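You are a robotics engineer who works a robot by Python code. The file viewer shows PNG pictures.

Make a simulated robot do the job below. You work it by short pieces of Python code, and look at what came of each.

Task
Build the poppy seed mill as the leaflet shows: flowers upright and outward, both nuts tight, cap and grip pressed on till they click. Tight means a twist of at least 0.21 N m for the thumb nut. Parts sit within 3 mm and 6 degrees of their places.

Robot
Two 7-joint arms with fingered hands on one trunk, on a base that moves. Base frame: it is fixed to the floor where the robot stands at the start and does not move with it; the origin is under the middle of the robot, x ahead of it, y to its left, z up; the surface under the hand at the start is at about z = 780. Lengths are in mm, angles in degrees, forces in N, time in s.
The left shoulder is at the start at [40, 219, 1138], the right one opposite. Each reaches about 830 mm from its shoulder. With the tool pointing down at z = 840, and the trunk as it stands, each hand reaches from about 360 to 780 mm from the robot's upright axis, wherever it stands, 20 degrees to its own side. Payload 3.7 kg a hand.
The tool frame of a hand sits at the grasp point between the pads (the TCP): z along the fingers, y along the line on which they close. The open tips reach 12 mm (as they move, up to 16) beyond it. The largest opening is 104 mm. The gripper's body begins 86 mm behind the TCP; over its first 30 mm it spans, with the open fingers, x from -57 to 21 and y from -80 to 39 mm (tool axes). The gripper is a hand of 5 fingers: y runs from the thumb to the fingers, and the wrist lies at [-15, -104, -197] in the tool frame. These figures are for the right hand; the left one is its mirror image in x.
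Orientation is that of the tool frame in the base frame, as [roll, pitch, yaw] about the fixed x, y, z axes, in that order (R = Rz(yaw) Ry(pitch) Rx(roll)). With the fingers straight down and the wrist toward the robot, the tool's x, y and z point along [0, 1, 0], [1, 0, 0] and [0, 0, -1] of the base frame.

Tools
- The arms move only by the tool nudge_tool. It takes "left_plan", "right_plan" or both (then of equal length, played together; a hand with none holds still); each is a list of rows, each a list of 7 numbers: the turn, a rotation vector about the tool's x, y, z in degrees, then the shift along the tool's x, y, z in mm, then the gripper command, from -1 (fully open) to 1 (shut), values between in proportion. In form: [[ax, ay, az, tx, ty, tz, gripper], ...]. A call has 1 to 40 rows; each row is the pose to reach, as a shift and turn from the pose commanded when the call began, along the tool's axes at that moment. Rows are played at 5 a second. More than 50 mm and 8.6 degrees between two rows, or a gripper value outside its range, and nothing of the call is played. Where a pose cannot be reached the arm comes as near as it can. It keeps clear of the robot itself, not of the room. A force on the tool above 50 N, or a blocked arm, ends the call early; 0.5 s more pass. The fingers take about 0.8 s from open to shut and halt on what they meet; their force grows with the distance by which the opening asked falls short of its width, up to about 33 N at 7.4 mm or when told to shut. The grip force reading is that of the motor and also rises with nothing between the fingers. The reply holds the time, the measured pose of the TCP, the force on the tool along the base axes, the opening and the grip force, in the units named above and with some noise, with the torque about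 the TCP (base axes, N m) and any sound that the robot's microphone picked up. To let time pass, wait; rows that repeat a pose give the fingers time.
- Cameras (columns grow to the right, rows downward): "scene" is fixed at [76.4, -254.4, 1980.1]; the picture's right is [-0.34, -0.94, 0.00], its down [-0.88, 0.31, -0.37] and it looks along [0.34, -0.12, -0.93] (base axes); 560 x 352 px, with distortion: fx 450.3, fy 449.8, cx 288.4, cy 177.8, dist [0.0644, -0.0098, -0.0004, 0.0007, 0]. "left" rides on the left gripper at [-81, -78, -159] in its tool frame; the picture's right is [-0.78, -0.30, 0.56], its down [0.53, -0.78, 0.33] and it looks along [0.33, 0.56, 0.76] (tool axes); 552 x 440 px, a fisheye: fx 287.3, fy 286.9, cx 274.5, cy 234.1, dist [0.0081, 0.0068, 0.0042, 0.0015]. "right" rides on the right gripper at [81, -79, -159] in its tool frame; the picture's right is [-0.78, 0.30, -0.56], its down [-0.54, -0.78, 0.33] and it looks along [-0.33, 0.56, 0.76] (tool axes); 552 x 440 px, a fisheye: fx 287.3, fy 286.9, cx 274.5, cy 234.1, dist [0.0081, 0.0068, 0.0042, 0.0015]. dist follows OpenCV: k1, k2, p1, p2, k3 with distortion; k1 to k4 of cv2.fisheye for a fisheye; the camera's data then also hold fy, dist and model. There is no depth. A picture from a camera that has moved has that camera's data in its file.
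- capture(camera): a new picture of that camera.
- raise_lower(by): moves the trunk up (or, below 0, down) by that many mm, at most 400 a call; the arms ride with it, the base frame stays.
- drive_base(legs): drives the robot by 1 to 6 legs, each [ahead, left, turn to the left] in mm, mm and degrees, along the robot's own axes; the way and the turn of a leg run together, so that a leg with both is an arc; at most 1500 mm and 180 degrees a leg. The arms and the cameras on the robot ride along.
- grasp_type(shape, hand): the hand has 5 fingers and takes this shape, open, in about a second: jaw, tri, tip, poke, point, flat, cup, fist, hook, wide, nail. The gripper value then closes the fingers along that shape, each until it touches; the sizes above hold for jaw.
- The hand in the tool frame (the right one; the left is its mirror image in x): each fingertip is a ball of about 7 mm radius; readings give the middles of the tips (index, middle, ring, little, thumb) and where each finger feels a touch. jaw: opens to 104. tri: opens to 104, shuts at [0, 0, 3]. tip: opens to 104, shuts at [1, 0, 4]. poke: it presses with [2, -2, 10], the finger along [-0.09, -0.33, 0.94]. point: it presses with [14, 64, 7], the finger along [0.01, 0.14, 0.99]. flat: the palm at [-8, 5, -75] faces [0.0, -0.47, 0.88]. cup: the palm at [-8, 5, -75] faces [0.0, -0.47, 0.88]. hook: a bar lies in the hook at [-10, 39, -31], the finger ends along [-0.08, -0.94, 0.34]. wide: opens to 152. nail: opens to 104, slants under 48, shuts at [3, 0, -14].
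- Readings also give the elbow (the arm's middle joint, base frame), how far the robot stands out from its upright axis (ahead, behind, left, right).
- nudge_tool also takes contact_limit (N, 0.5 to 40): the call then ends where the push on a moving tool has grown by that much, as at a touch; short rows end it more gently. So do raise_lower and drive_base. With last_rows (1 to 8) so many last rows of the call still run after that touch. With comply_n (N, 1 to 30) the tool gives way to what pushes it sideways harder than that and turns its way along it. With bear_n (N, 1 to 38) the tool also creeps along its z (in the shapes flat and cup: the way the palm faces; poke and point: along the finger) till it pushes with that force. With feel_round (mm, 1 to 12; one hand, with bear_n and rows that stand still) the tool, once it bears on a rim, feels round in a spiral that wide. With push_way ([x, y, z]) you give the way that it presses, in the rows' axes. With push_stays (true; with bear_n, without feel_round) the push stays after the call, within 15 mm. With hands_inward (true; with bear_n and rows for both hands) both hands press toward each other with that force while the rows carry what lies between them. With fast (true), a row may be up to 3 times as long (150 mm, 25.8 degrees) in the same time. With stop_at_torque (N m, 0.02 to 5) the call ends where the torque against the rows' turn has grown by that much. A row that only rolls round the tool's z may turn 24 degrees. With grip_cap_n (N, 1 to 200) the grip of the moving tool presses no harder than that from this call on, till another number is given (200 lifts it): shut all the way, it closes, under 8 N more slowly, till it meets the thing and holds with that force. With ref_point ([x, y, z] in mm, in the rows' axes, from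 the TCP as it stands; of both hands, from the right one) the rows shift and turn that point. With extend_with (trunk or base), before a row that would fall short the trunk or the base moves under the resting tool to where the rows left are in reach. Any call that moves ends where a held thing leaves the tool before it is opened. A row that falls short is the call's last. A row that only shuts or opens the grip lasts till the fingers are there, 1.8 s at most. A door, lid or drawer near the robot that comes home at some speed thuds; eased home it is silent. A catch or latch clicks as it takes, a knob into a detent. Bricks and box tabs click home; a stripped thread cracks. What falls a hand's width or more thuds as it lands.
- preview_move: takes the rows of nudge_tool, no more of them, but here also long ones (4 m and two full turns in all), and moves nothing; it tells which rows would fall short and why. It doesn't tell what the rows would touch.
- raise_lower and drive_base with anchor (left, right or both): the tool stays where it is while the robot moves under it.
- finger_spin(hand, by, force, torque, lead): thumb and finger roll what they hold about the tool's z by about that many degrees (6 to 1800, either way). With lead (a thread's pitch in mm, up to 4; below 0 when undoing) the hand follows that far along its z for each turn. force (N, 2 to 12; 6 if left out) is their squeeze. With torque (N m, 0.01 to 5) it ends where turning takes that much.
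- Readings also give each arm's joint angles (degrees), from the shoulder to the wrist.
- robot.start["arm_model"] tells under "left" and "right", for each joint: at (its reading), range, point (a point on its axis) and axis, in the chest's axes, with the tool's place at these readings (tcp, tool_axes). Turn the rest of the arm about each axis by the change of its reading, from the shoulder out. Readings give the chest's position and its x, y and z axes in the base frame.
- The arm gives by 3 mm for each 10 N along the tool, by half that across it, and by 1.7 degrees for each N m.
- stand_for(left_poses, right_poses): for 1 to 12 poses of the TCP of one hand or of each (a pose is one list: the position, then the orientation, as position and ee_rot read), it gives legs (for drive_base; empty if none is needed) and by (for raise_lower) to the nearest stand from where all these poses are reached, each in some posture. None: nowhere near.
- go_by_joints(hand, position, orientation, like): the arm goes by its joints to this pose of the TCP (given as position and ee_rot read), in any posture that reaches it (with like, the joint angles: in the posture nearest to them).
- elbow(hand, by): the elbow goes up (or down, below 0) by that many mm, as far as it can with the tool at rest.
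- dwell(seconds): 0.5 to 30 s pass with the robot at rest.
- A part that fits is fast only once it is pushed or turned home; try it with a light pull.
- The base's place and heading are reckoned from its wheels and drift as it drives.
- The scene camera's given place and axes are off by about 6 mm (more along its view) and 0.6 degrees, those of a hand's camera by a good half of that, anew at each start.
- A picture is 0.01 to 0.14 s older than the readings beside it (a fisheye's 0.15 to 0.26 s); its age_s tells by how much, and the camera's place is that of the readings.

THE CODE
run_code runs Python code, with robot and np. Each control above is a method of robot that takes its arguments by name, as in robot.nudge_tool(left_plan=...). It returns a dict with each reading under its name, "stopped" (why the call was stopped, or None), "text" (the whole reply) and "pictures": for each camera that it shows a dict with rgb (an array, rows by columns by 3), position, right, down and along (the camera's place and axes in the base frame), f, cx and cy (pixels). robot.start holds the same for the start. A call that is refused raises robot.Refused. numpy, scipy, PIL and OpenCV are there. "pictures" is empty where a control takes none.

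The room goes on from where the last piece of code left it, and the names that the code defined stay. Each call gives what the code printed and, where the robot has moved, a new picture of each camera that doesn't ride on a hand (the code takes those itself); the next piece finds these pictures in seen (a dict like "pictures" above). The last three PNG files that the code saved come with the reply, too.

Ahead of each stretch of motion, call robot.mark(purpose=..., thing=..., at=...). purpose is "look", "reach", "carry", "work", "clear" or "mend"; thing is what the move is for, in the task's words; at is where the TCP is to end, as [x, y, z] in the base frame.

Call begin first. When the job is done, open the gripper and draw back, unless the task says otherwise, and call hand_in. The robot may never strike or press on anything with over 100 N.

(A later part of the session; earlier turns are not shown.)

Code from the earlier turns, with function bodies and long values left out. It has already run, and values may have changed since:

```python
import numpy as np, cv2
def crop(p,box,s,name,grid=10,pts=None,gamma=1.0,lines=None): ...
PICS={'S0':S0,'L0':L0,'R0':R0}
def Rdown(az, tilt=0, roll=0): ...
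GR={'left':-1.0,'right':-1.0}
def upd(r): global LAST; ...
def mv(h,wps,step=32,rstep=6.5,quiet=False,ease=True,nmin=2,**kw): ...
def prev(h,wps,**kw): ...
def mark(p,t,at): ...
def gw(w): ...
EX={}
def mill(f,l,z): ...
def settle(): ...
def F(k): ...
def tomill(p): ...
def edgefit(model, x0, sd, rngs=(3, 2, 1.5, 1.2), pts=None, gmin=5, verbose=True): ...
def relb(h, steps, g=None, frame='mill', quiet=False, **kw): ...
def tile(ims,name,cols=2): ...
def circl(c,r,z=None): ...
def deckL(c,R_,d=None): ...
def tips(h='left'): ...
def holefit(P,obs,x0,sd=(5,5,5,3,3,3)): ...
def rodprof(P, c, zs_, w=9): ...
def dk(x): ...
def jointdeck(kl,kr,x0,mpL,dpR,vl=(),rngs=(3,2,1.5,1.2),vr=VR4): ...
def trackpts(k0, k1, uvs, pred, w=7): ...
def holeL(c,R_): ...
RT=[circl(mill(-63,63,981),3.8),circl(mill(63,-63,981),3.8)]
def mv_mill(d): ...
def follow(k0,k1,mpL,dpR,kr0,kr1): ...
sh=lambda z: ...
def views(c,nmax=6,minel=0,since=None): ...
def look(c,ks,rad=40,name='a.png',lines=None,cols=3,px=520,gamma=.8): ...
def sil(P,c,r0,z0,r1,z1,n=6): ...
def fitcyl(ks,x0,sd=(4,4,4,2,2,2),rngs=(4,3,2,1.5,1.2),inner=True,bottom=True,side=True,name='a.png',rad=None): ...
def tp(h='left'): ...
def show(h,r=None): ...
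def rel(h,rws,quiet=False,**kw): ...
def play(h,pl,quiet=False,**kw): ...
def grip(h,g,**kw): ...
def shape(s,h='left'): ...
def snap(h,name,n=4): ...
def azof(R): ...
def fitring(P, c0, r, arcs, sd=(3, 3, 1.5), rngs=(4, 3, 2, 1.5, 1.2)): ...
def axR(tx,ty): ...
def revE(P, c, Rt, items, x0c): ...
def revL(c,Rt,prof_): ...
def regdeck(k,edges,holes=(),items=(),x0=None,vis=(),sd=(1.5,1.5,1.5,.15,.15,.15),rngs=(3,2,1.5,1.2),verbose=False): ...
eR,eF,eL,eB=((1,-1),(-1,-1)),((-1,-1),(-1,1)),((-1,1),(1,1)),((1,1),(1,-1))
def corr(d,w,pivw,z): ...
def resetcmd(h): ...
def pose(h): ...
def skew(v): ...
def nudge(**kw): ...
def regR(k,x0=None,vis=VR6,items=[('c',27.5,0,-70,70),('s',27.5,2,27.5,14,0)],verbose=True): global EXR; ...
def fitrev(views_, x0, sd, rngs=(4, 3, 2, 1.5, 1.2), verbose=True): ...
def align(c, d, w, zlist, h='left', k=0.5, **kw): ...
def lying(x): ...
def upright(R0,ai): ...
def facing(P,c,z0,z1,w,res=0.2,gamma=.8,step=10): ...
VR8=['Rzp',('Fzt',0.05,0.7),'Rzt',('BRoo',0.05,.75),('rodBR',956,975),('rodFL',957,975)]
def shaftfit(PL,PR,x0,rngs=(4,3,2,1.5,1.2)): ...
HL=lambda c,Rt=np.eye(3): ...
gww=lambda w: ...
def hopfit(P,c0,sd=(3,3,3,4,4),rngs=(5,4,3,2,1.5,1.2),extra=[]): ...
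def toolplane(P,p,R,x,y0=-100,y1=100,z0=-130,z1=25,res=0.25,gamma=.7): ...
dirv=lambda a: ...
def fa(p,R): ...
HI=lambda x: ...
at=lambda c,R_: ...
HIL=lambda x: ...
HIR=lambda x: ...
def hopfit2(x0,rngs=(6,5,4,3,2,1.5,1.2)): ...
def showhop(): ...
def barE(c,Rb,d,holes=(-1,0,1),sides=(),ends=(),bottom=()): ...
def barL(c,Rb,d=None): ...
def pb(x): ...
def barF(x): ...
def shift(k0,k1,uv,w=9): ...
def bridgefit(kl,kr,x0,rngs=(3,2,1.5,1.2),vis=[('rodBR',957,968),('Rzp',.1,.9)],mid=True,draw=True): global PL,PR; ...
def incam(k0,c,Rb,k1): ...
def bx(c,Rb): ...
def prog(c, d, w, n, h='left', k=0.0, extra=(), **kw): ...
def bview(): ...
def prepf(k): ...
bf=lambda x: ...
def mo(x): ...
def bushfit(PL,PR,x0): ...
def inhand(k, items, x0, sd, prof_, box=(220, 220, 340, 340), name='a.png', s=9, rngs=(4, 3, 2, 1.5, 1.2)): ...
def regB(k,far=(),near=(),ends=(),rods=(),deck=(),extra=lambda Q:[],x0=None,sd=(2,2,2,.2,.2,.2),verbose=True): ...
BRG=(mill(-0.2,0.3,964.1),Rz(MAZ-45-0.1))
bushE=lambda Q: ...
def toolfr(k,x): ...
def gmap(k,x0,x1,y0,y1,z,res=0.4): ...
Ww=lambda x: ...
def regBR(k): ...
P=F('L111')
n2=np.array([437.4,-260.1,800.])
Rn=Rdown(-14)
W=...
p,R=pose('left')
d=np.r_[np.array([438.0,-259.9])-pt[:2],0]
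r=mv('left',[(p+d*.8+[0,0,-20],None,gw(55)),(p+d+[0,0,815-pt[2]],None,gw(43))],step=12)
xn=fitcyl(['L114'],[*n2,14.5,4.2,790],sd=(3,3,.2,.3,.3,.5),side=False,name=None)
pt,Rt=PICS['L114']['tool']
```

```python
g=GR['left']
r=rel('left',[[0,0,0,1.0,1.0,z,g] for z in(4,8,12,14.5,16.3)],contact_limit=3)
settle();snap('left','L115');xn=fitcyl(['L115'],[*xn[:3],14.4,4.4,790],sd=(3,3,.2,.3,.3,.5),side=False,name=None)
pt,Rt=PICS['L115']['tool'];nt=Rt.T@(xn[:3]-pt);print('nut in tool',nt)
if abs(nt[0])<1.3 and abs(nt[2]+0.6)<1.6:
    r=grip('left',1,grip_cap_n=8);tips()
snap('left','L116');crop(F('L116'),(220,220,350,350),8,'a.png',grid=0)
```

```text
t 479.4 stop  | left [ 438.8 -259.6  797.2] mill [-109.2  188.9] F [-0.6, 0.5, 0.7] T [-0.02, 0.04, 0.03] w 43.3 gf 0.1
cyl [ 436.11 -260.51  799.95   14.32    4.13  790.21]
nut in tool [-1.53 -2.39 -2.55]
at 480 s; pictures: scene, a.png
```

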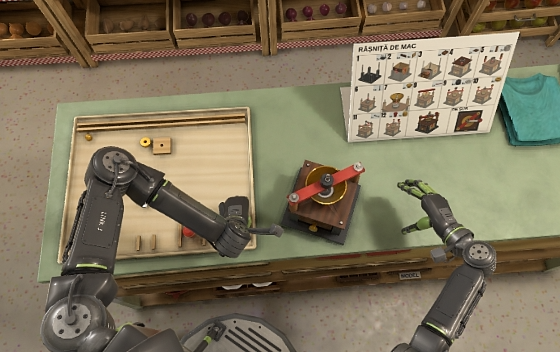

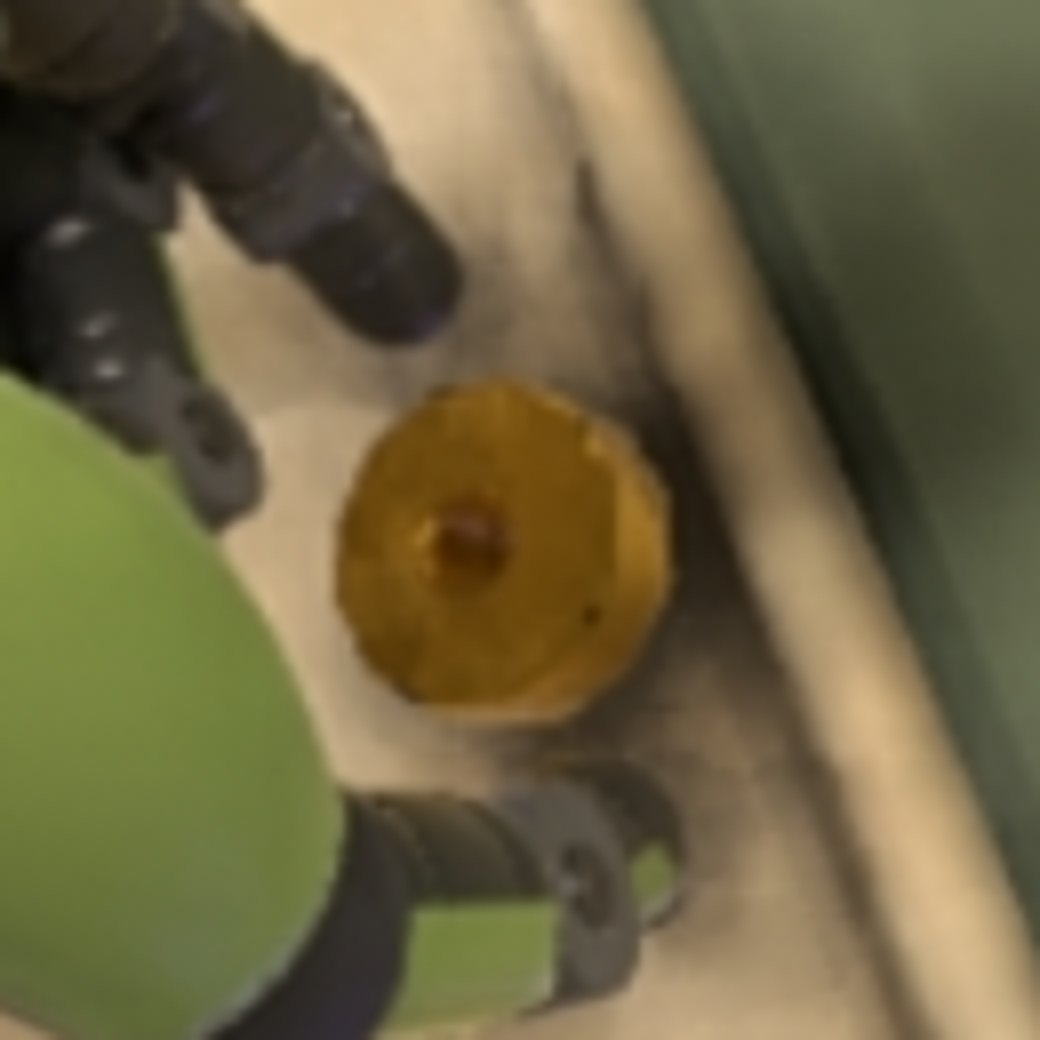

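```python
r=grip('left',1,grip_cap_n=8);tips()
snap('left','L116');crop(F('L116'),(220,220,350,350),8,'a.png',grid=0)
```

```text
t 481.6 stop  | left [ 438.8 -259.6  797.3] mill [-109.2  189. ] F [0.04, 0.25, 0.18] T [0.01, -0.01, 0.0] w 24.3 gf 7.8
    left_touch : [[0.0, 13.1, 3.5], None, None, None, [-0.2, -15.6, 2.9]]
[[0.5, 17.3, 5.0], [8.8, -2.9, -53.6], [24.8, -6.9, -59.1], [36.0, -8.3, -65.9], [-0.1, -19.6, 3.0]] [[0.0, 13.1, 3.5], None, None, None, [-0.2, -15.6, 2.9]]
at 482 s; pictures: scene, a.png
```

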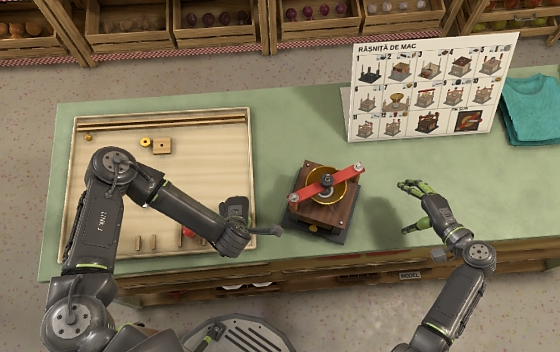

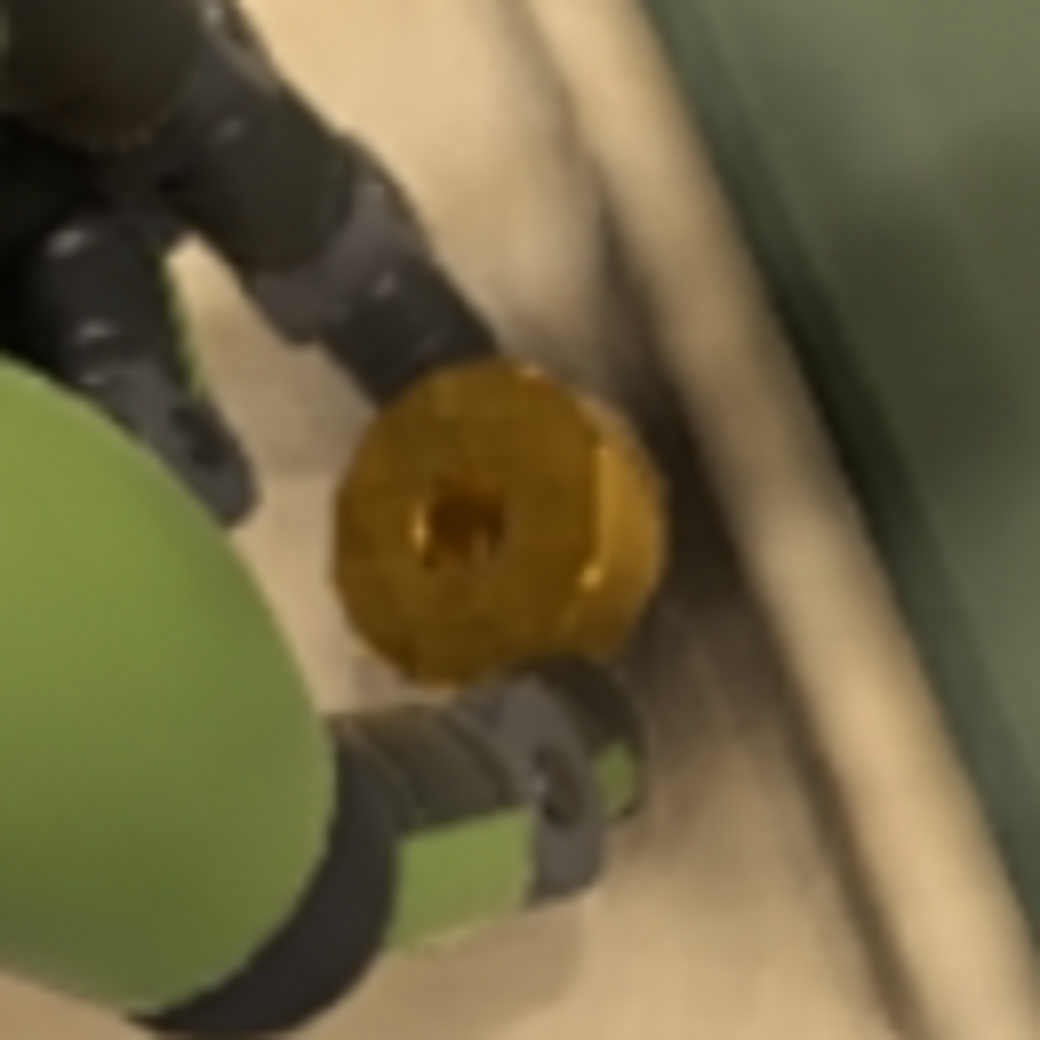

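```python
p,R=pose('left');Rm=Rdown(-12);T_=mill(-63,63,989)-Rm@np.array([0,-1.2,13])
print([fa(mill(-63,63,985),Rdown(a)) for a in(-12,-40,-70,-100)])
mark('carry','thumb nut',mill(-63,63,993))
W=[(p+[0,0,12],None,None),(p+[0,0,60],None,None),([428,-285,960],Rm,None),([408,-355,1018],Rm,None),(T_+[0,0,12],Rm,None),(T_,Rm,None)]
r=mv('left',W,step=24);settle();snap('left','L117');snap('right','R117');show('left');tips()
PR=regR('R117',vis=VR8[:4]+[('rodBR',969,979)],verbose=False)
crop(PR,(0,50,80,130),11,'b.png',grid=0,gamma=0.7,lines=RT)
crop(F('L117'),(200,140,480,400),4,'a.png',grid=0,gamma=0.8,lines=barL(*BRG)+RT)
```

```text
[(28, [115, 13, -119, 101, -101, 84, -54]), (34, [105, 27, -107, 110, -118, 80, -80]), (32, [86, 38, -84, 112, -123, 74, -120]), (14, [112, 38, -118, 105, -90, 37, -158])]
t 485.3 stop  | left [ 397.6 -389.  1002.2] mill [-62.7  61.4] F [0.6, 0.0, -0.6] T [0.0, -0.03, 0.01] w 24.2 gf 7.6
    left_touch : [[-1.0, 13.9, 4.7], None, None, None, [-0.5, -13.6, 3.4]]
t 485.8 stop  | left [ 397.4 -389.  1002.3] mill [-62.9  61.3] F [-0.18, 0.34, -0.51] T [0.0, -0.02, -0.04] w 24.4 gf 7.6
    left_touch : [[0.1, 14.5, 3.7], None, None, None, [-0.5, -13.7, 2.7]]
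[[0.5, 17.3, 5.0], [7.6, -1.6, -58.7], [24.7, -5.1, -65.8], [37.4, -6.2, -71.1], [-0.1, -19.6, 3.0]] [[0.1, 14.5, 3.7], None, None, None, [-0.5, -13.7, 2.7]]
at 486 s; pictures: scene, b.png, a.png
```

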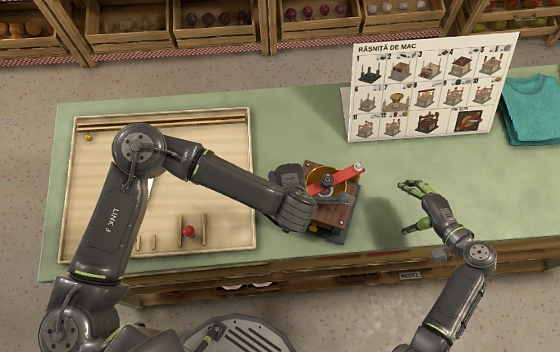

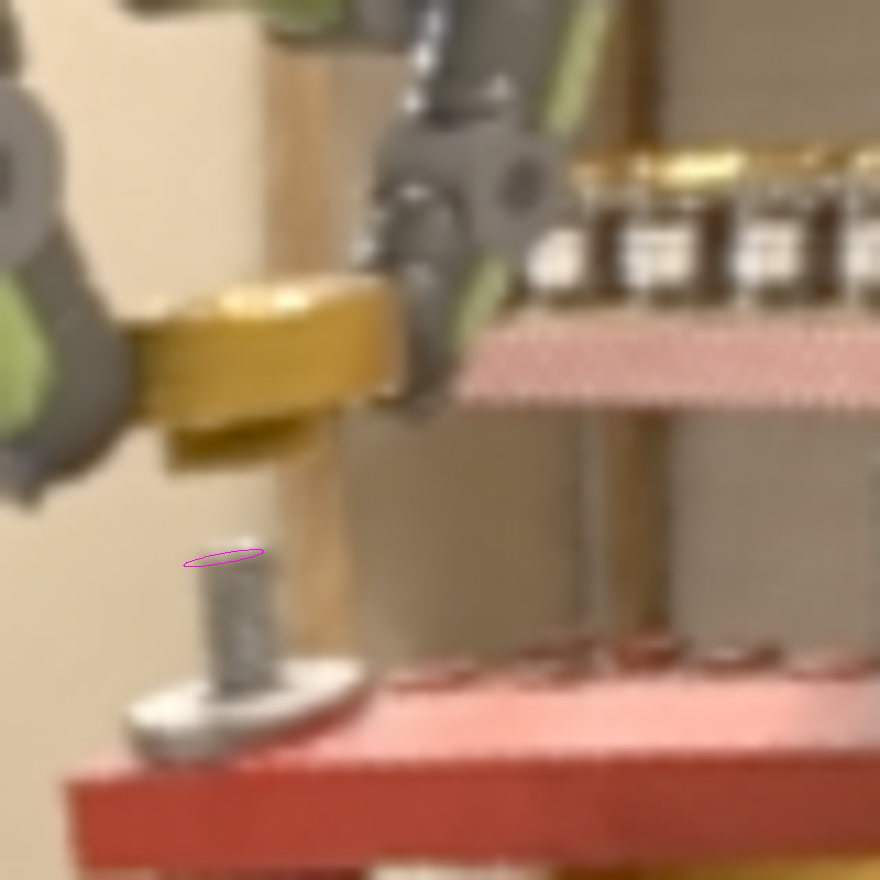

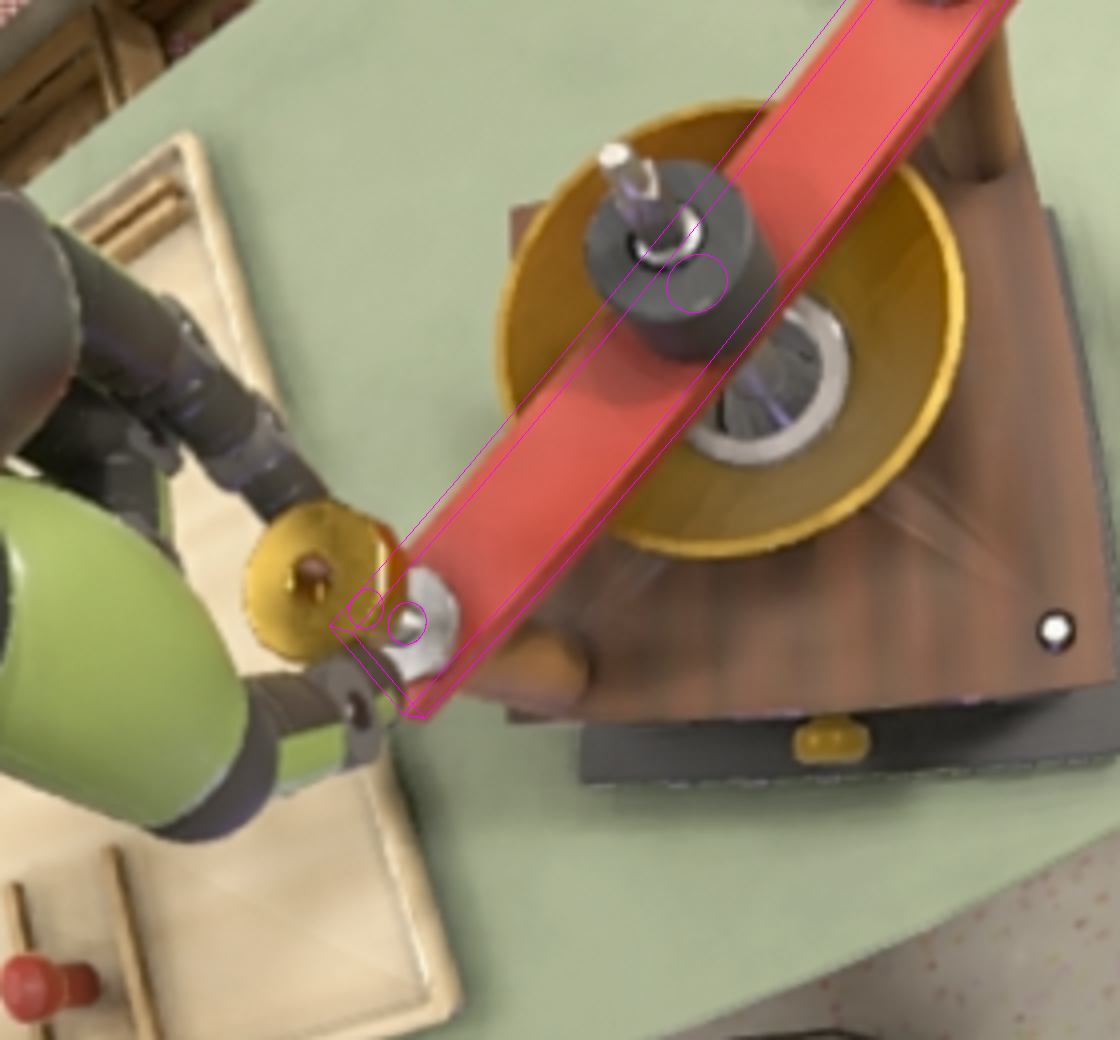

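```python
def regFL(k): return regB(k,far=[(-72,-25),(25,75)],near=[(-70,-55),(-45,-20),(20,45),(55,75)],deck=[(*eF,.1,.45),(*eF,.65,.95),(*eR,.5,.95)],extra=lambda Q:revE(Q,mill(0,0,964.1),np.eye(3),[('c',15.9,22,100,260,14),('c',15.9,0.5,-50,50,8)],0))
def locR(PR,q,zt=981.3):
    # pixel shift of the right camera that makes the rod and washer at this end match
    c_=mill(q*63,-q*63,0)
    def mo(x):
        Q=dict(PR);Q['cx']+=x[0];Q['cy']+=x[1]
        return revE(Q,c_,np.eye(3),[('s',3.7,970,3.7,978,0),('c',11.6,964.3,-50,50,8),('c',11.6,967.2,110,150,5),('c',11.6,967.2,-150,-110,5)],0)
    x=edgefit(mo,[0.5,-0.5],[2,2],rngs=(2,1.5,1.2));Q=dict(PR);Q['cx']+=x[0];Q['cy']+=x[1];return Q,x
PL=regFL('L117');PRf,sFL=locR(PR,-1)
NUT=[(14.4,14),(4.3,14),(14.4,4),(7.8,4),(7.8,0)]
def nutfit(PL,PRf,x0,itR=None):
    x=fitrev([(PL,lambda x:[('c',14.4,13.5,60,280,20),('c',4.4,14,-170,170,12),('c',14.4,4.4,0,70,8)]),(PRf,itR or (lambda x:[('c',14.4,4,-30,70,12),('c',x[5],0,-60,60,10),('s',x[5],0.7,x[5],2.5,-1),('s',14.4,5,14.4,12,1),('c',14.4,14,120,220,8)]))],x0,[3,3,3,6,6,1],rngs=(3,2,1.5,1.2))
    return x
xs=nutfit(PL,PRf,[-62.3,61.5,990,0,0,7.8])
def nview(boxR,boxL=(245,250,325,330)):
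    Ln=revL(mill(*xs[:3]),axR(*xs[3:5]),NUT)+RT+[circl(mill(q*63,-q*63,967.2),11.6) for q in(-1,1)]
    tile([crop(PRf,boxR,14,None,grid=0,gamma=0.8,lines=Ln),crop(PL,boxL,10,None,grid=0,gamma=0.7,lines=barL(*BRG)+Ln)],'a.png',2)
nview((0,65,50,125))
```

```text
x [ 1.23 -1.26  1.99 -0.03 -0.32 -0.25] sd [0.51 0.64 0.59 0.14 0.14 0.08]
  edge res ['0.2/0.2/10', '0.3/0.3/10', '0.1/0.1/10', '-0.2/0.2/10', '-0.1/0.3/10', '0.2/0.1/10', '-0.1/0.5/14', '0.2/0.2/14', '-0.1/0.2/14', '0.3/0.7/14', '-0.5/0.3/7']
x [ 0.88 -1.12] sd [0.25 0.23]
  edge res ['0.3/0.1/8', '-0.4/0.1/8', '0.4/0.2/8', '0.6/0.1/5', '0.5/0.1/5']
x [-60.45  61.42 989.22   0.08   0.49   8.19] sd [0.24 0.18 0.16 0.72 1.12 0.57]
  edge res ['0.0/0.4/20', '-0.1/0.8/11', '0.1/0.2/8', '-0.1/0.2/12', '0.1/0.5/10', '-0.1/0.0/8', '-0.0/0.1/7', '-0.2/0.6/7']
at 486 s; pictures: a.png
```

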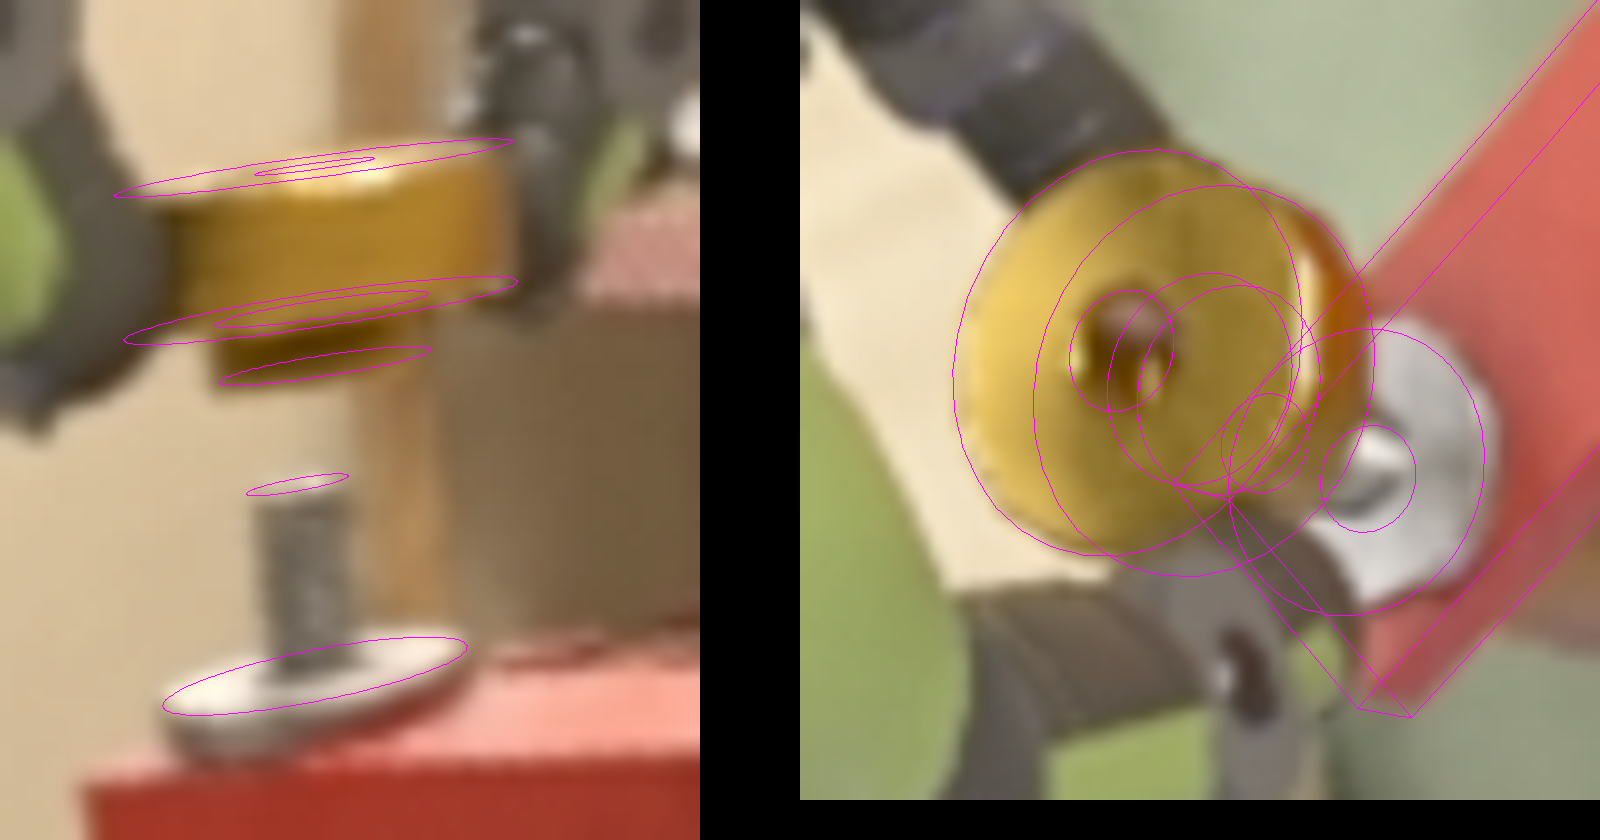

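```python
r=relb('left',[[-1.3,0.9,-1.5],[-2.3,1.5,-3.5]]+[[-2.3,1.5,z] for z in(-5.5,-7,-8.2,-9.4,-10.6,-11.8,-13)],contact_limit=2)
settle();snap('left','L118');snap('right','R118');show('left');tips()
PR=regR('R118',vis=VR8[:4]+[('rodBR',969,979)],verbose=False);PRf=dict(PR);PRf['cx']+=sFL[0];PRf['cy']+=sFL[1]
c0,_=incam('L117',mill(*xs[:3]),np.eye(3),'L118');PL=regFL('L118')
xs=nutfit(PL,PRf,[*tomill(c0+EX['L118'][:3]*0.5),0,0,8.1]);nview((0,65,50,125))
```

```text
t 488.0 stop  | left [ 398.  -386.7  988.6] mill [-63.7  63.5] F [0.9, 0.5, 0.0] T [-0.02, -0.04, -0.04] w 23.0 gf 8.0
    left_touch : [[-0.9, 14.2, 3.8], None, None, None, [-0.8, -14.3, 2.8]]
t 488.5 stop  | left [ 397.9 -386.7  988.6] mill [-63.8  63.4] F [1.36, -0.68, 0.3] T [0.01, -0.01, -0.01] w 23.1 gf 8.3
    left_touch : [[-0.1, 13.4, 4.2], None, None, None, [-0.9, -13.6, 3.2]]
[[0.5, 17.3, 5.0], [7.6, -1.6, -58.7], [25.9, -4.3, -65.4], [37.4, -6.2, -71.1], [-0.7, -19.1, 3.1]] [[-0.1, 13.4, 4.2], None, None, None, [-0.9, -13.6, 3.2]]
x [ 0.72  0.4   1.46  0.11 -0.1  -0.21] sd [0.47 0.61 0.51 0.14 0.14 0.07]
  edge res ['0.3/0.3/10', '0.3/0.3/10', '0.0/0.1/10', '-0.2/0.3/10', '-0.1/0.2/10', '0.2/0.3/10', '0.1/0.4/14', '-0.0/0.5/14', '-0.2/0.5/14', '0.4/0.6/14', '-0.4/0.3/8']
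x [-62.17  62.57 975.71   0.27  -0.44   8.31] sd [0.24 0.21 0.17 0.79 1.13 0.57]
  edge res ['-0.0/0.3/18', '-0.2/0.8/12', '-0.2/0.2/8', '-0.2/0.3/12', '-0.2/0.5/10', '-0.1/0.0/8', '-0.3/0.1/8', '-0.2/0.4/8']
at 488 s; pictures: scene, a.png
```

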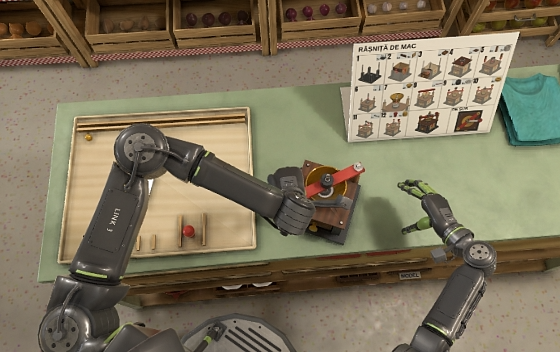

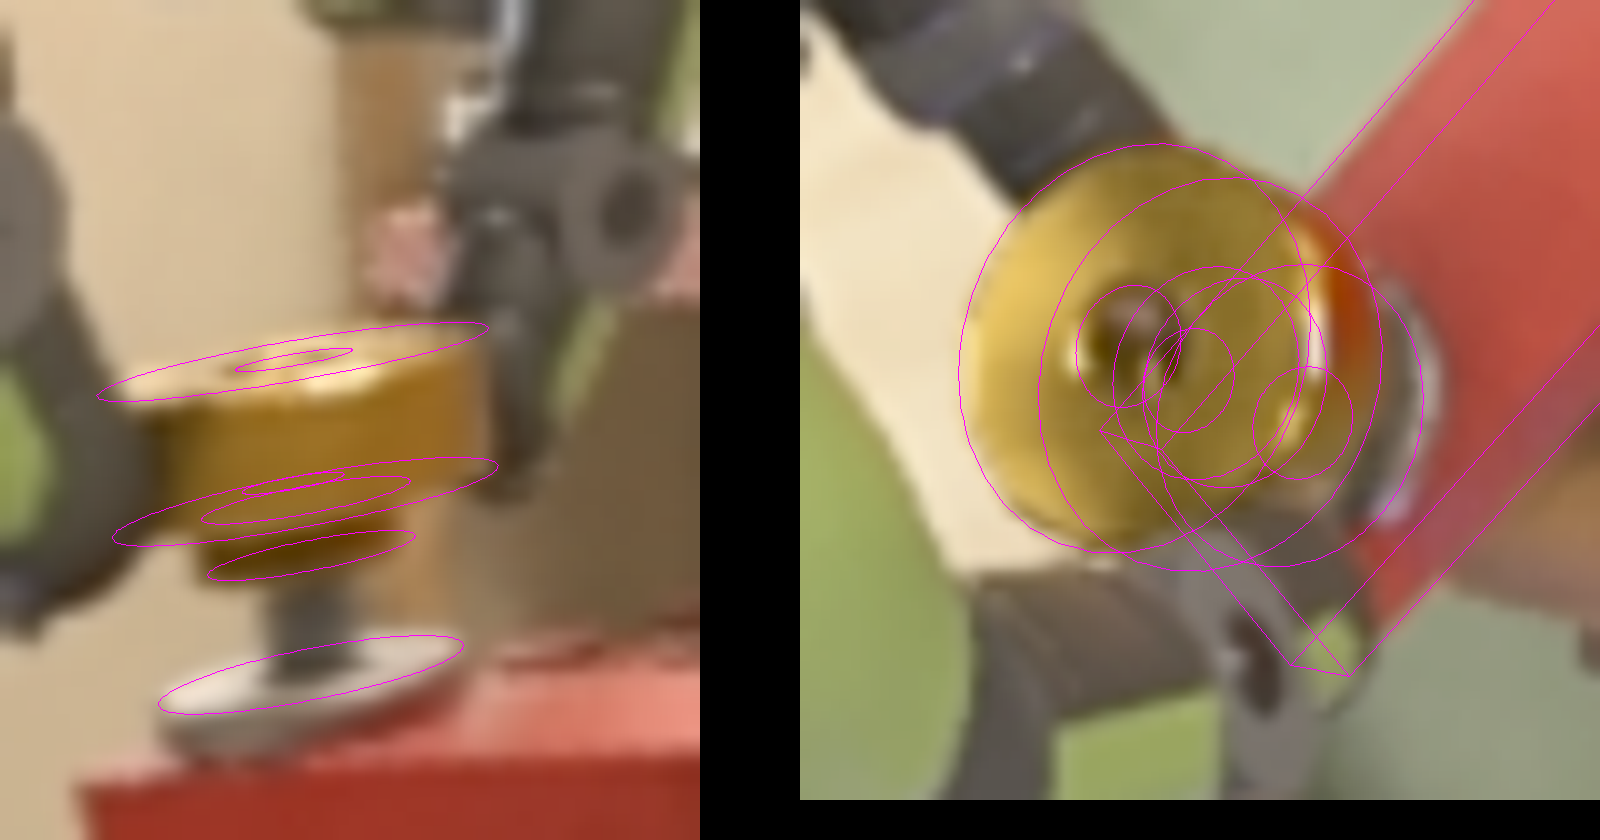

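```python
r=relb('left',[[0.4,0,z] for z in(-1,-2,-3,-4,-5,-6,-7,-8,-9)],contact_limit=2)
settle();snap('left','L119');snap('right','R119');show('left');tips()
def nutcheck(n,prev_,q=-1):
    global PR,PRf,PL,xs
    PR=regR('R%d'%n,vis=VR8[:4]+[('rodBR' if q<0 else 'rodFL',969,979)][:1 if q<0 else 0],verbose=False);PRf=dict(PR);s_=sFL if q<0 else sBR;PRf['cx']+=s_[0];PRf['cy']+=s_[1]
    PL=(regFL if q<0 else regBR)('L%d'%n);dz=PICS['L%d'%n]['tool'][0][2]-PICS['L%d'%prev_]['tool'][0][2]
    xs=nutfit(PL,PRf,[q*63,-q*63,xs[2]+dz,0,0,8.2]);nview((0,65,50,125) if q<0 else (165,65,215,125))
nutcheck(119,118)
```

```text
t 489.8 stop stopped in row 4 (left hand): the force on the tool changed by as much | left [ 397.4 -385.6  985.5] mill [-64.9  63.9] F [1.5, 0.4, -0.3] T [0.0, -0.05, 0.0] w 24.2 gf 7.7
    left_touch : [[-0.2, 14.0, 3.6], None, None, None, [0.1, -14.3, 3.4]]
t 490.3 stop  | left [ 397.4 -385.6  985.6] mill [-65.  64.] F [1.39, 0.1, -1.88] T [0.02, 0.01, 0.05] w 24.2 gf 8.1
    left_touch : [[-0.5, 14.1, 4.2], None, None, None, [0.2, -13.8, 3.4]]
[[0.6, 18.9, 4.6], [7.6, -1.6, -58.7], [25.9, -4.3, -65.4], [37.4, -6.2, -71.1], [-0.6, -18.6, 3.5]] [[-0.5, 14.1, 4.2], None, None, None, [0.2, -13.8, 3.4]]
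x [ 1.17 -1.32  1.55  0.12 -0.22 -0.17] sd [0.47 0.61 0.52 0.14 0.14 0.07]
  edge res ['0.3/0.3/10', '0.2/0.6/10', '0.0/0.1/10', '-0.2/0.4/10', '-0.1/0.2/10', '0.3/0.2/10', '0.2/0.7/14', '0.3/0.6/14', '-0.3/0.6/14', '0.3/0.6/12', '-0.4/0.4/8']
x [-61.89  63.47 972.7    0.29   0.29   8.39] sd [0.27 0.23 0.19 0.83 1.24 0.57]
  edge res ['0.1/0.5/19', '0.0/0.7/12', '-0.3/0.5/8', '-0.2/0.5/12', '0.2/0.6/10', '0.2/0.1/8', '0.1/0.1/8', '-0.1/0.1/7']
at 490 s; pictures: scene, a.png
```

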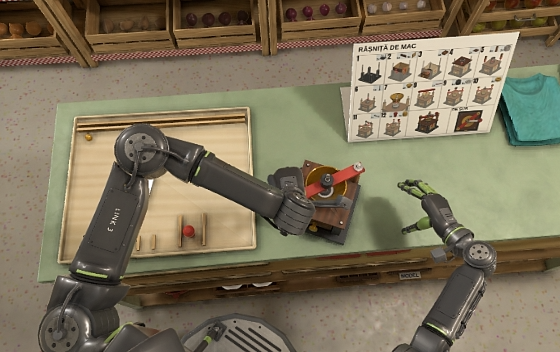

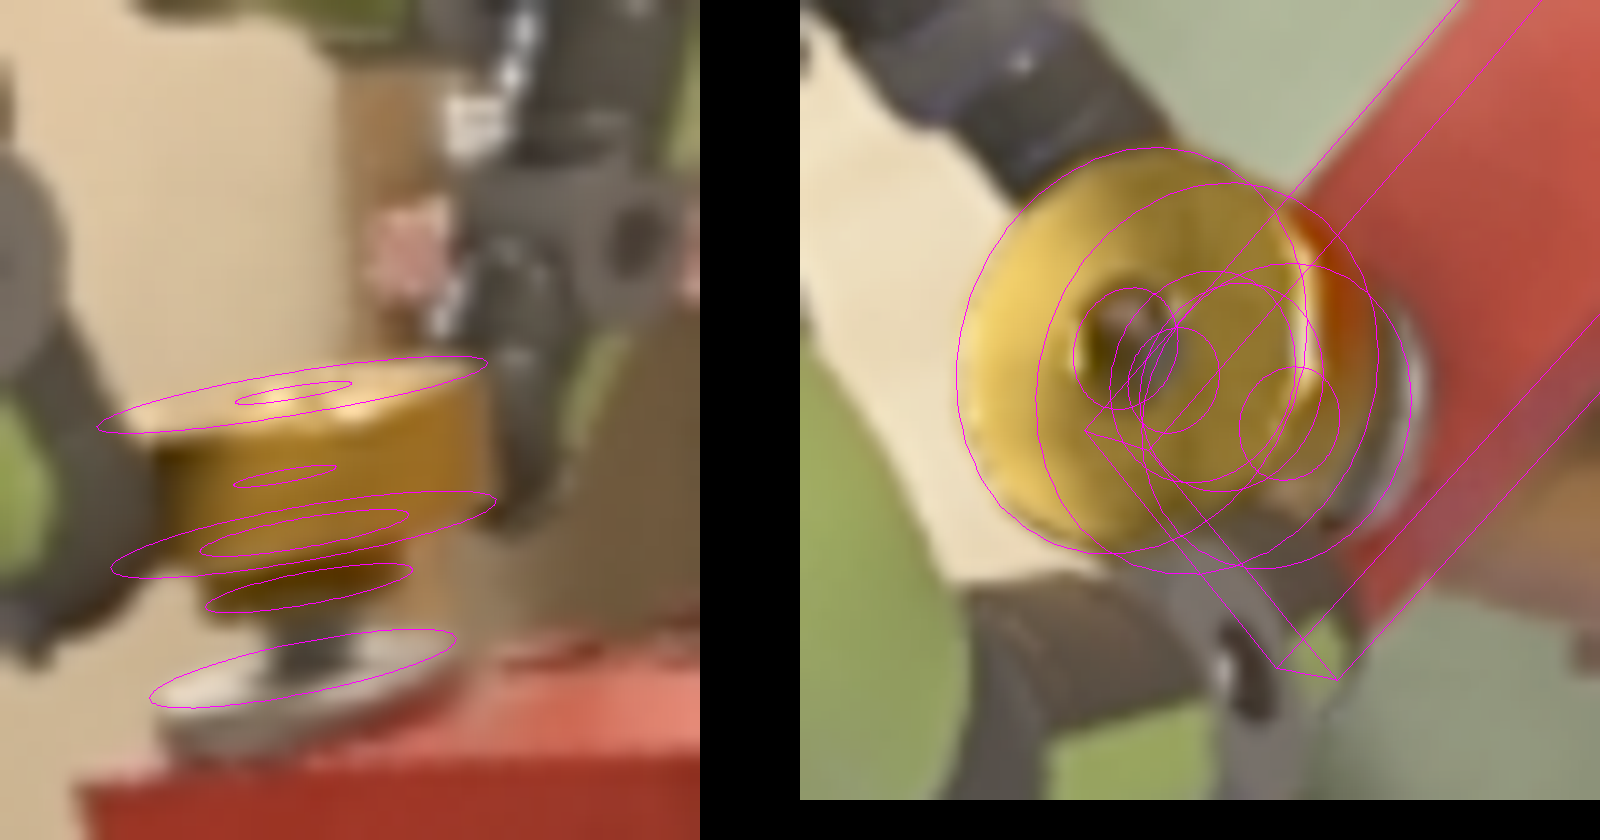

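```python
PR0=F('R117')
def rcam(k,q):
    Q=dict(PR0);P=prepf(k);Q['rgb']=P['rgb'];Q['fl']=P['fl']
    if q: s_=sFL if q<0 else sBR;Q['cx']+=s_[0];Q['cy']+=s_[1]
    return Q
def nutcheck(n,dz,q=-1):
    global PRf,PL,xs
    PRf=rcam('R%d'%n,q);PL=(regFL if q<0 else regBR)('L%d'%n)
    xs=nutfit(PL,PRf,[q*63,-q*63,xs[2]+dz,0,0,8.2]);nview((0,65,50,125) if q<0 else (165,65,215,125))
mark('work','thumb nut',tp('left')[0]+[0,0,-5])
r=upd(robot.finger_spin(hand='left',by=720,force=6,torque=0.1,lead=1.25));print(r['text'][:900]);resetcmd('left')
snap('left','L120');snap('right','R120');show('left');nutcheck(120,-2.3)
```

```text
t: 530.2
left_position: [397.6, -385.1, 984.0]
left_ee_rot: [179.9, 0.0, 77.8]
left_wrist_force: [0.5, 0.1, -0.6]
left_wrist_torque: [-0.02, -0.01, -0.01]
left_grip_width: 32.0
left_gripper_force: 0.1
left_shape: tip
left_fingertips: [[-1.6, 23.1, 4.4], [7.9, -2.3, -51.6], [25.5, -4.8, -58.6], [37.3, -6.6, -65.5], [-0.2, -24.0, 3.4]]
left_joint angles: [103.6, 18.9, -104.9, 102.7, -111.0, 97.2, -57.4]
left_elbow: [478.4, -123.1, 1244.8]
right_position: [304.4, -652.6, 886.3]
right_ee_rot: [153.8, -28.4, 87.1]
right_wrist_force: [0.2, 0.6, 0.3]
right_wrist_torque: [0.0, 0.01, -0.04]
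right_grip_width: 103.8
right_gripper_force: 0.0
right_shape: jaw
right_fingertips: [[5.9, 57.9, 2.6], [-11.4, 59.3, 4.1], [-28.0, 59.2, -0.1], [-42.8, 57.3, -19.2], [-0.5, -59.3, 2.0]]
right_joint angles: [55.1, 19.6, -21.9, 37.1, 94.0, -67.8, -49.9]
right_elbow: [-40.6, -468.7, 1019.9]
trunk travel left (dow
t 530.2 stop  | left [ 397.6 -385.9  983.9] mill [-64.6  63.9] F [0.5, 0.1, -0.6] T [-0.02, -0.01, -0.01] w 32.0 gf 0.1
    fingers rolled : 718.0
    strokes : 20
x [ 1.86 -0.82  0.96 -0.   -0.23 -0.14] sd [0.47 0.59 0.52 0.14 0.14 0.07]
  edge res ['0.4/0.3/10', '0.3/0.3/10', '0.1/0.1/10', '-0.1/0.3/10', '-0.2/0.2/10', '0.1/0.4/10', '0.1/0.7/14', '0.3/0.4/14', '-0.1/0.3/14', '0.5/0.5/13', '-0.3/0.4/8']
x [-62.01  62.89 970.55   0.2   -0.41   8.49] sd [0.24 0.21 0.17 0.7  1.12 0.57]
  edge res ['0.2/0.4/20', '-0.3/0.6/12', '0.1/0.7/8', '-0.1/0.2/12', '-0.1/0.5/10', '-0.1/0.1/8', '-0.4/0.3/8', '-0.1/0.6/8']
at 530 s; pictures: scene, a.png
```

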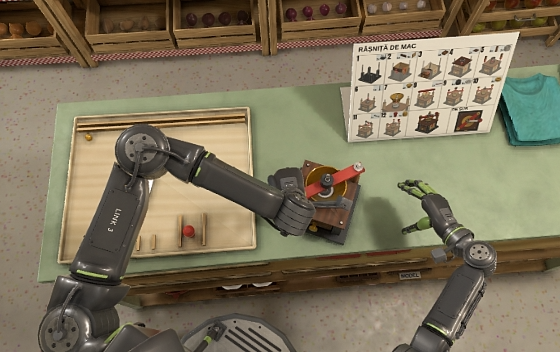

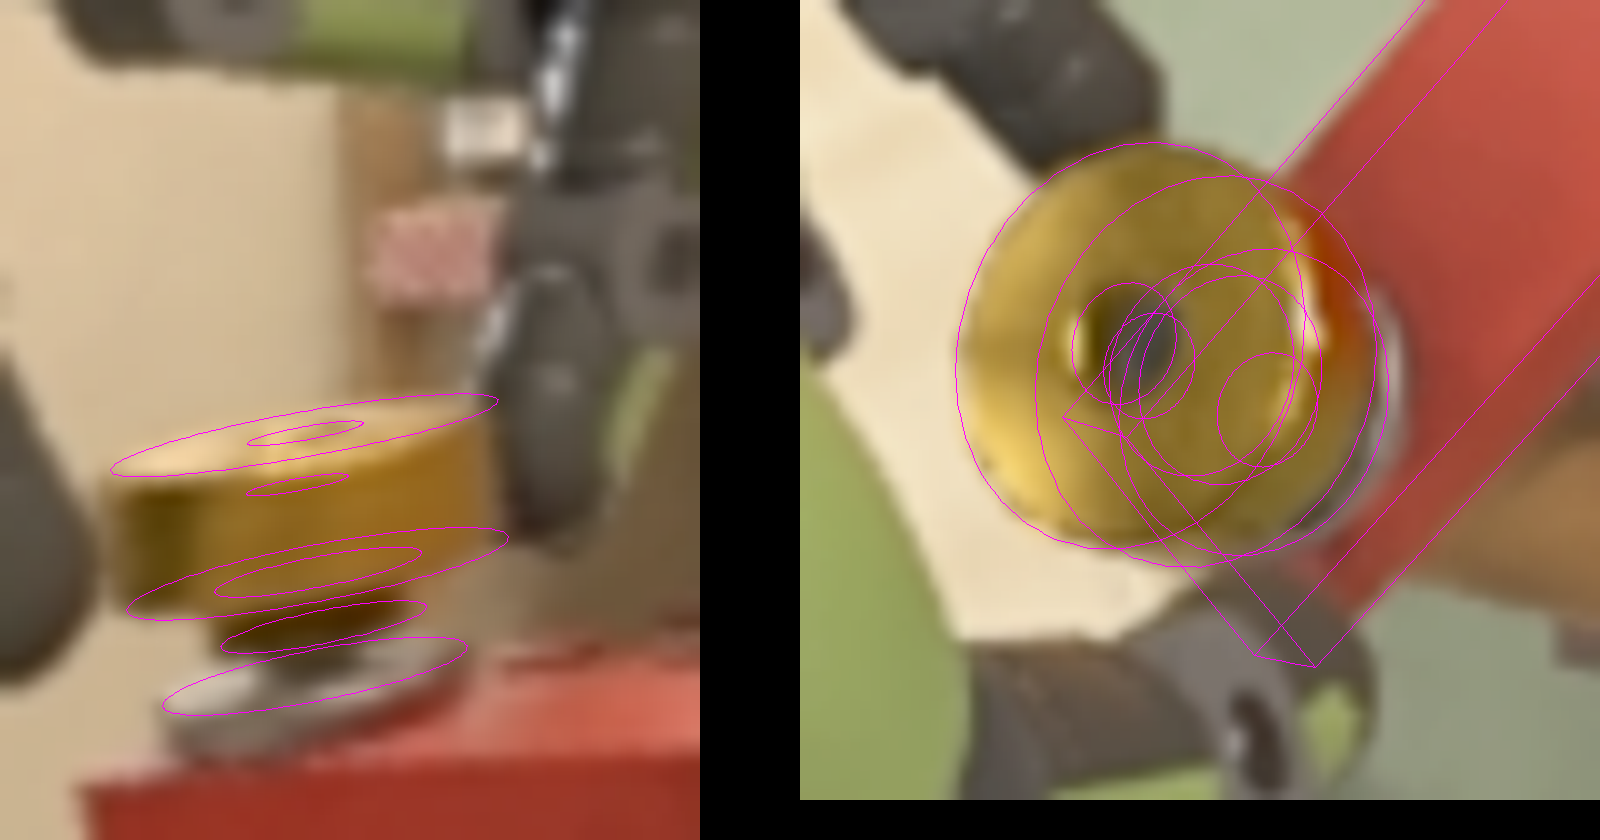

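```python
r=upd(robot.finger_spin(hand='left',by=1400,force=6,torque=0.1,lead=1.25));resetcmd('left')
snap('left','L121');snap('right','R121');show('left');print(r['stopped']);print(r['text'][-400:]);nutcheck(121,-3)
```

```text
t 591.4 stop  | left [ 397.9 -386.5  980.7] mill [-64.   63.6] F [0.58, 0.62, 0.05] T [0.01, 0.0, 0.02] w 28.9 gf 0.1
    fingers rolled : 1136.0
    strokes : 30
None
 2.0]]
right_joint angles: [55.1, 19.6, -21.9, 37.1, 94.0, -67.8, -49.9]
right_elbow: [-40.6, -468.7, 1019.9]
trunk travel left (down, up): [-414.0, 57.0]
robot x, y, heading: [32.4, -41.7, -52.4]
stands out: [734.0, 333.0, 365.0, 404.0]
chest position: [33.0, -44.1, 1176.7]
chest axes: [[0.6112, -0.7914, -0.0032], [0.7914, 0.6112, 0.0008], [0.0013, -0.003, 1.0]]
fingers rolled: 1136.0
strokes: 30
x [ 1.36 -0.15  1.85 -0.03 -0.21 -0.16] sd [0.47 0.6  0.5  0.14 0.14 0.07]
  edge res ['0.3/0.3/10', '0.3/0.5/10', '0.1/0.1/10', '-0.1/0.5/10', '-0.1/0.2/10', '0.2/0.3/10', '0.0/0.8/14', '0.3/0.4/14', '-0.2/0.6/14', '0.6/0.6/13', '-0.2/0.7/8']
x [-61.69  63.59 967.7   -0.93   1.24   8.74] sd [0.26 0.21 0.19 0.73 1.18 0.58]
  edge res ['0.1/0.4/20', '-0.1/0.5/11', '-0.3/0.4/8', '-0.3/0.3/10', '0.4/0.5/10', '0.0/0.0/8', '0.4/0.9/8', '0.1/0.5/8']
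at 592 s; pictures: scene, a.png
```

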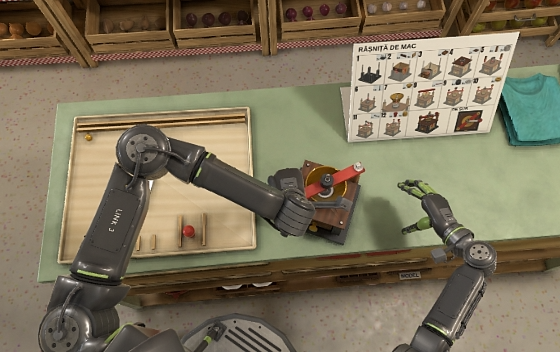

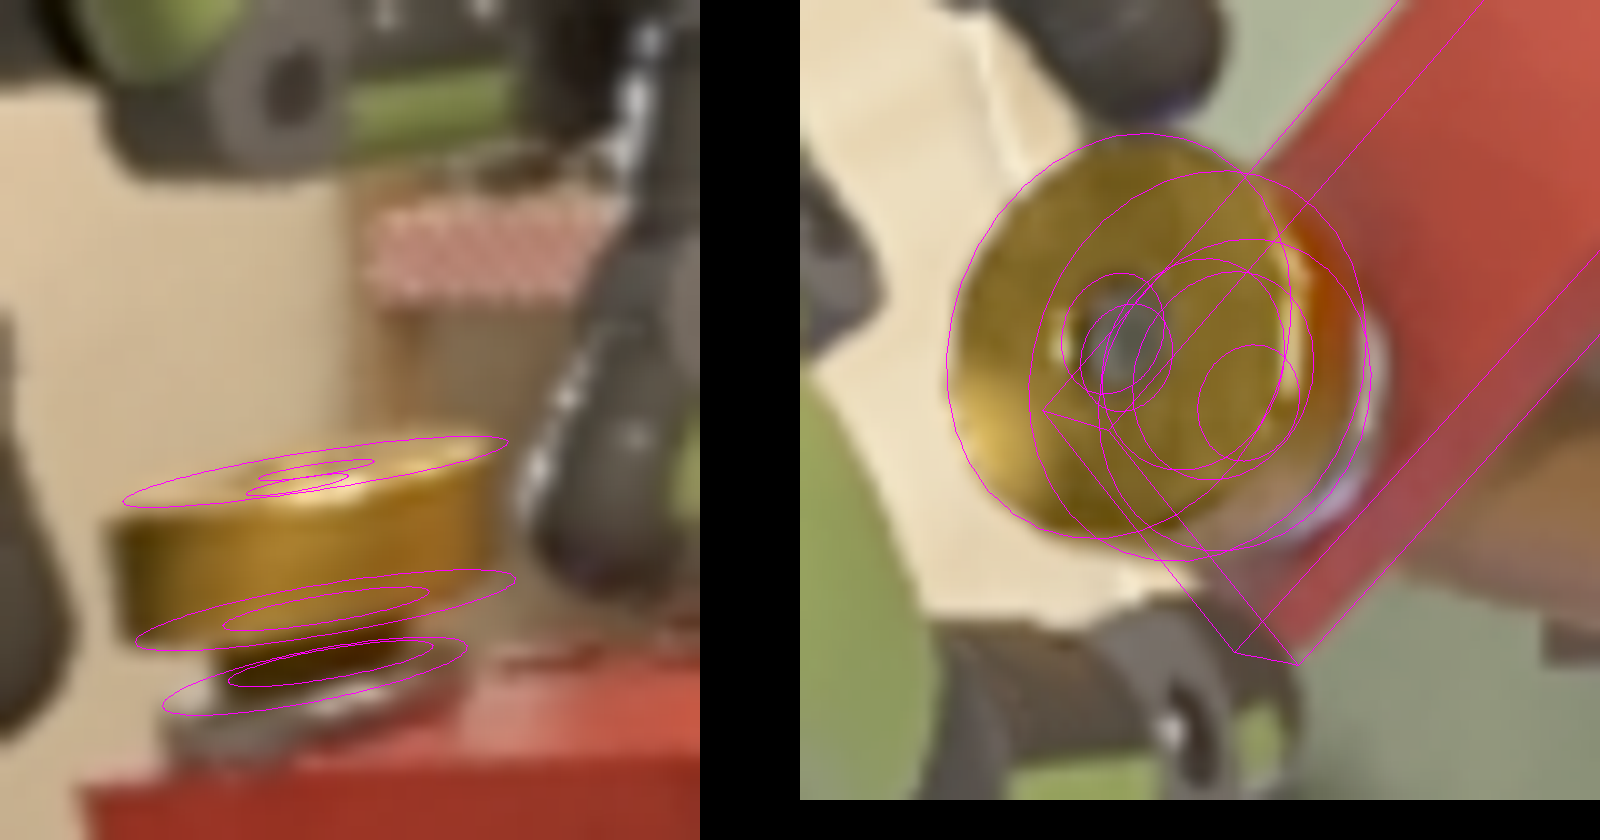

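```python
tips()
r=upd(robot.finger_spin(hand='left',by=540,force=8,torque=0.28,lead=1.25));resetcmd('left')
snap('left','L122');snap('right','R122');show('left');print(r['stopped']);print(r['text'][:420]);print(r['text'][-300:]);nutcheck(122,-0.4)
```

```text
[[-11.5, 23.4, 4.4], [8.7, -2.8, -45.8], [24.8, -6.1, -56.4], [35.7, -8.5, -61.8], [9.7, -21.3, 3.9]] None
t 638.0 stop  | left [ 399.9 -399.2  982.4] mill [-54.6  54.7] F [-0.14, -9.3, 0.43] T [-0.04, -0.02, 0.02] w 35.8 gf 0.0
    left_touch : [None, None, None, None, [3.1, -20.7, 4.4]]
    fingers rolled : 540.0
    strokes : 14
None
t: 638.0
left_position: [399.5, -397.8, 981.9]
left_ee_rot: [179.5, -0.3, 50.1]
left_wrist_force: [-1.7, 1.3, 1.0]
left_mean force: [-0.14, -9.3, 0.43]
left_wrist_torque: [-0.04, -0.02, 0.02]
left_grip_width: 35.8
left_gripper_force: 0.0
left_shape: tip
left_fingertips: [[0.2, 25.4, 4.8], [9.5, -3.5, -46.9], [25.2, -7.9, -54.9], [37.1, -8.0, -62.2], [0.7, -27.1, 2.9]]
left_touch: [-, -, -, -, [3.1, -20.7, 4.4]]
left_
, 1019.9]
trunk travel left (down, up): [-414.0, 57.0]
robot x, y, heading: [32.4, -41.7, -52.4]
stands out: [734.0, 333.0, 404.0, 404.0]
chest position: [32.9, -42.8, 1178.2]
chest axes: [[0.6112, -0.7915, -0.0027], [0.7915, 0.6112, 0.0005], [0.0013, -0.0024, 1.0]]
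fingers rolled: 540.0
strokes: 14
x [ 0.4   0.59 -0.07 -0.04 -0.13  0.03] sd [0.53 0.68 0.46 0.15 0.14 0.07]
  edge res ['0.0/0.3/10', '0.2/0.3/9', '0.1/0.2/10', '-0.2/0.2/10', '0.1/0.4/10', '0.3/0.1/10', '0.1/0.1/14', '-0.1/0.5/8', '-0.0/0.1/14', '0.5/0.8/11', '-0.1/0.6/8']
x [-61.6   64.12 967.58   0.47  -1.61   8.82] sd [0.26 0.22 0.16 0.75 1.14 0.57]
  edge res ['-0.1/0.7/19', '0.0/0.4/12', '0.1/0.7/8', '-0.1/0.3/12', '0.5/0.3/9', '0.1/0.1/8', '-1.2/0.1/7', '-0.0/0.2/8']
at 638 s; pictures: scene, a.png
```

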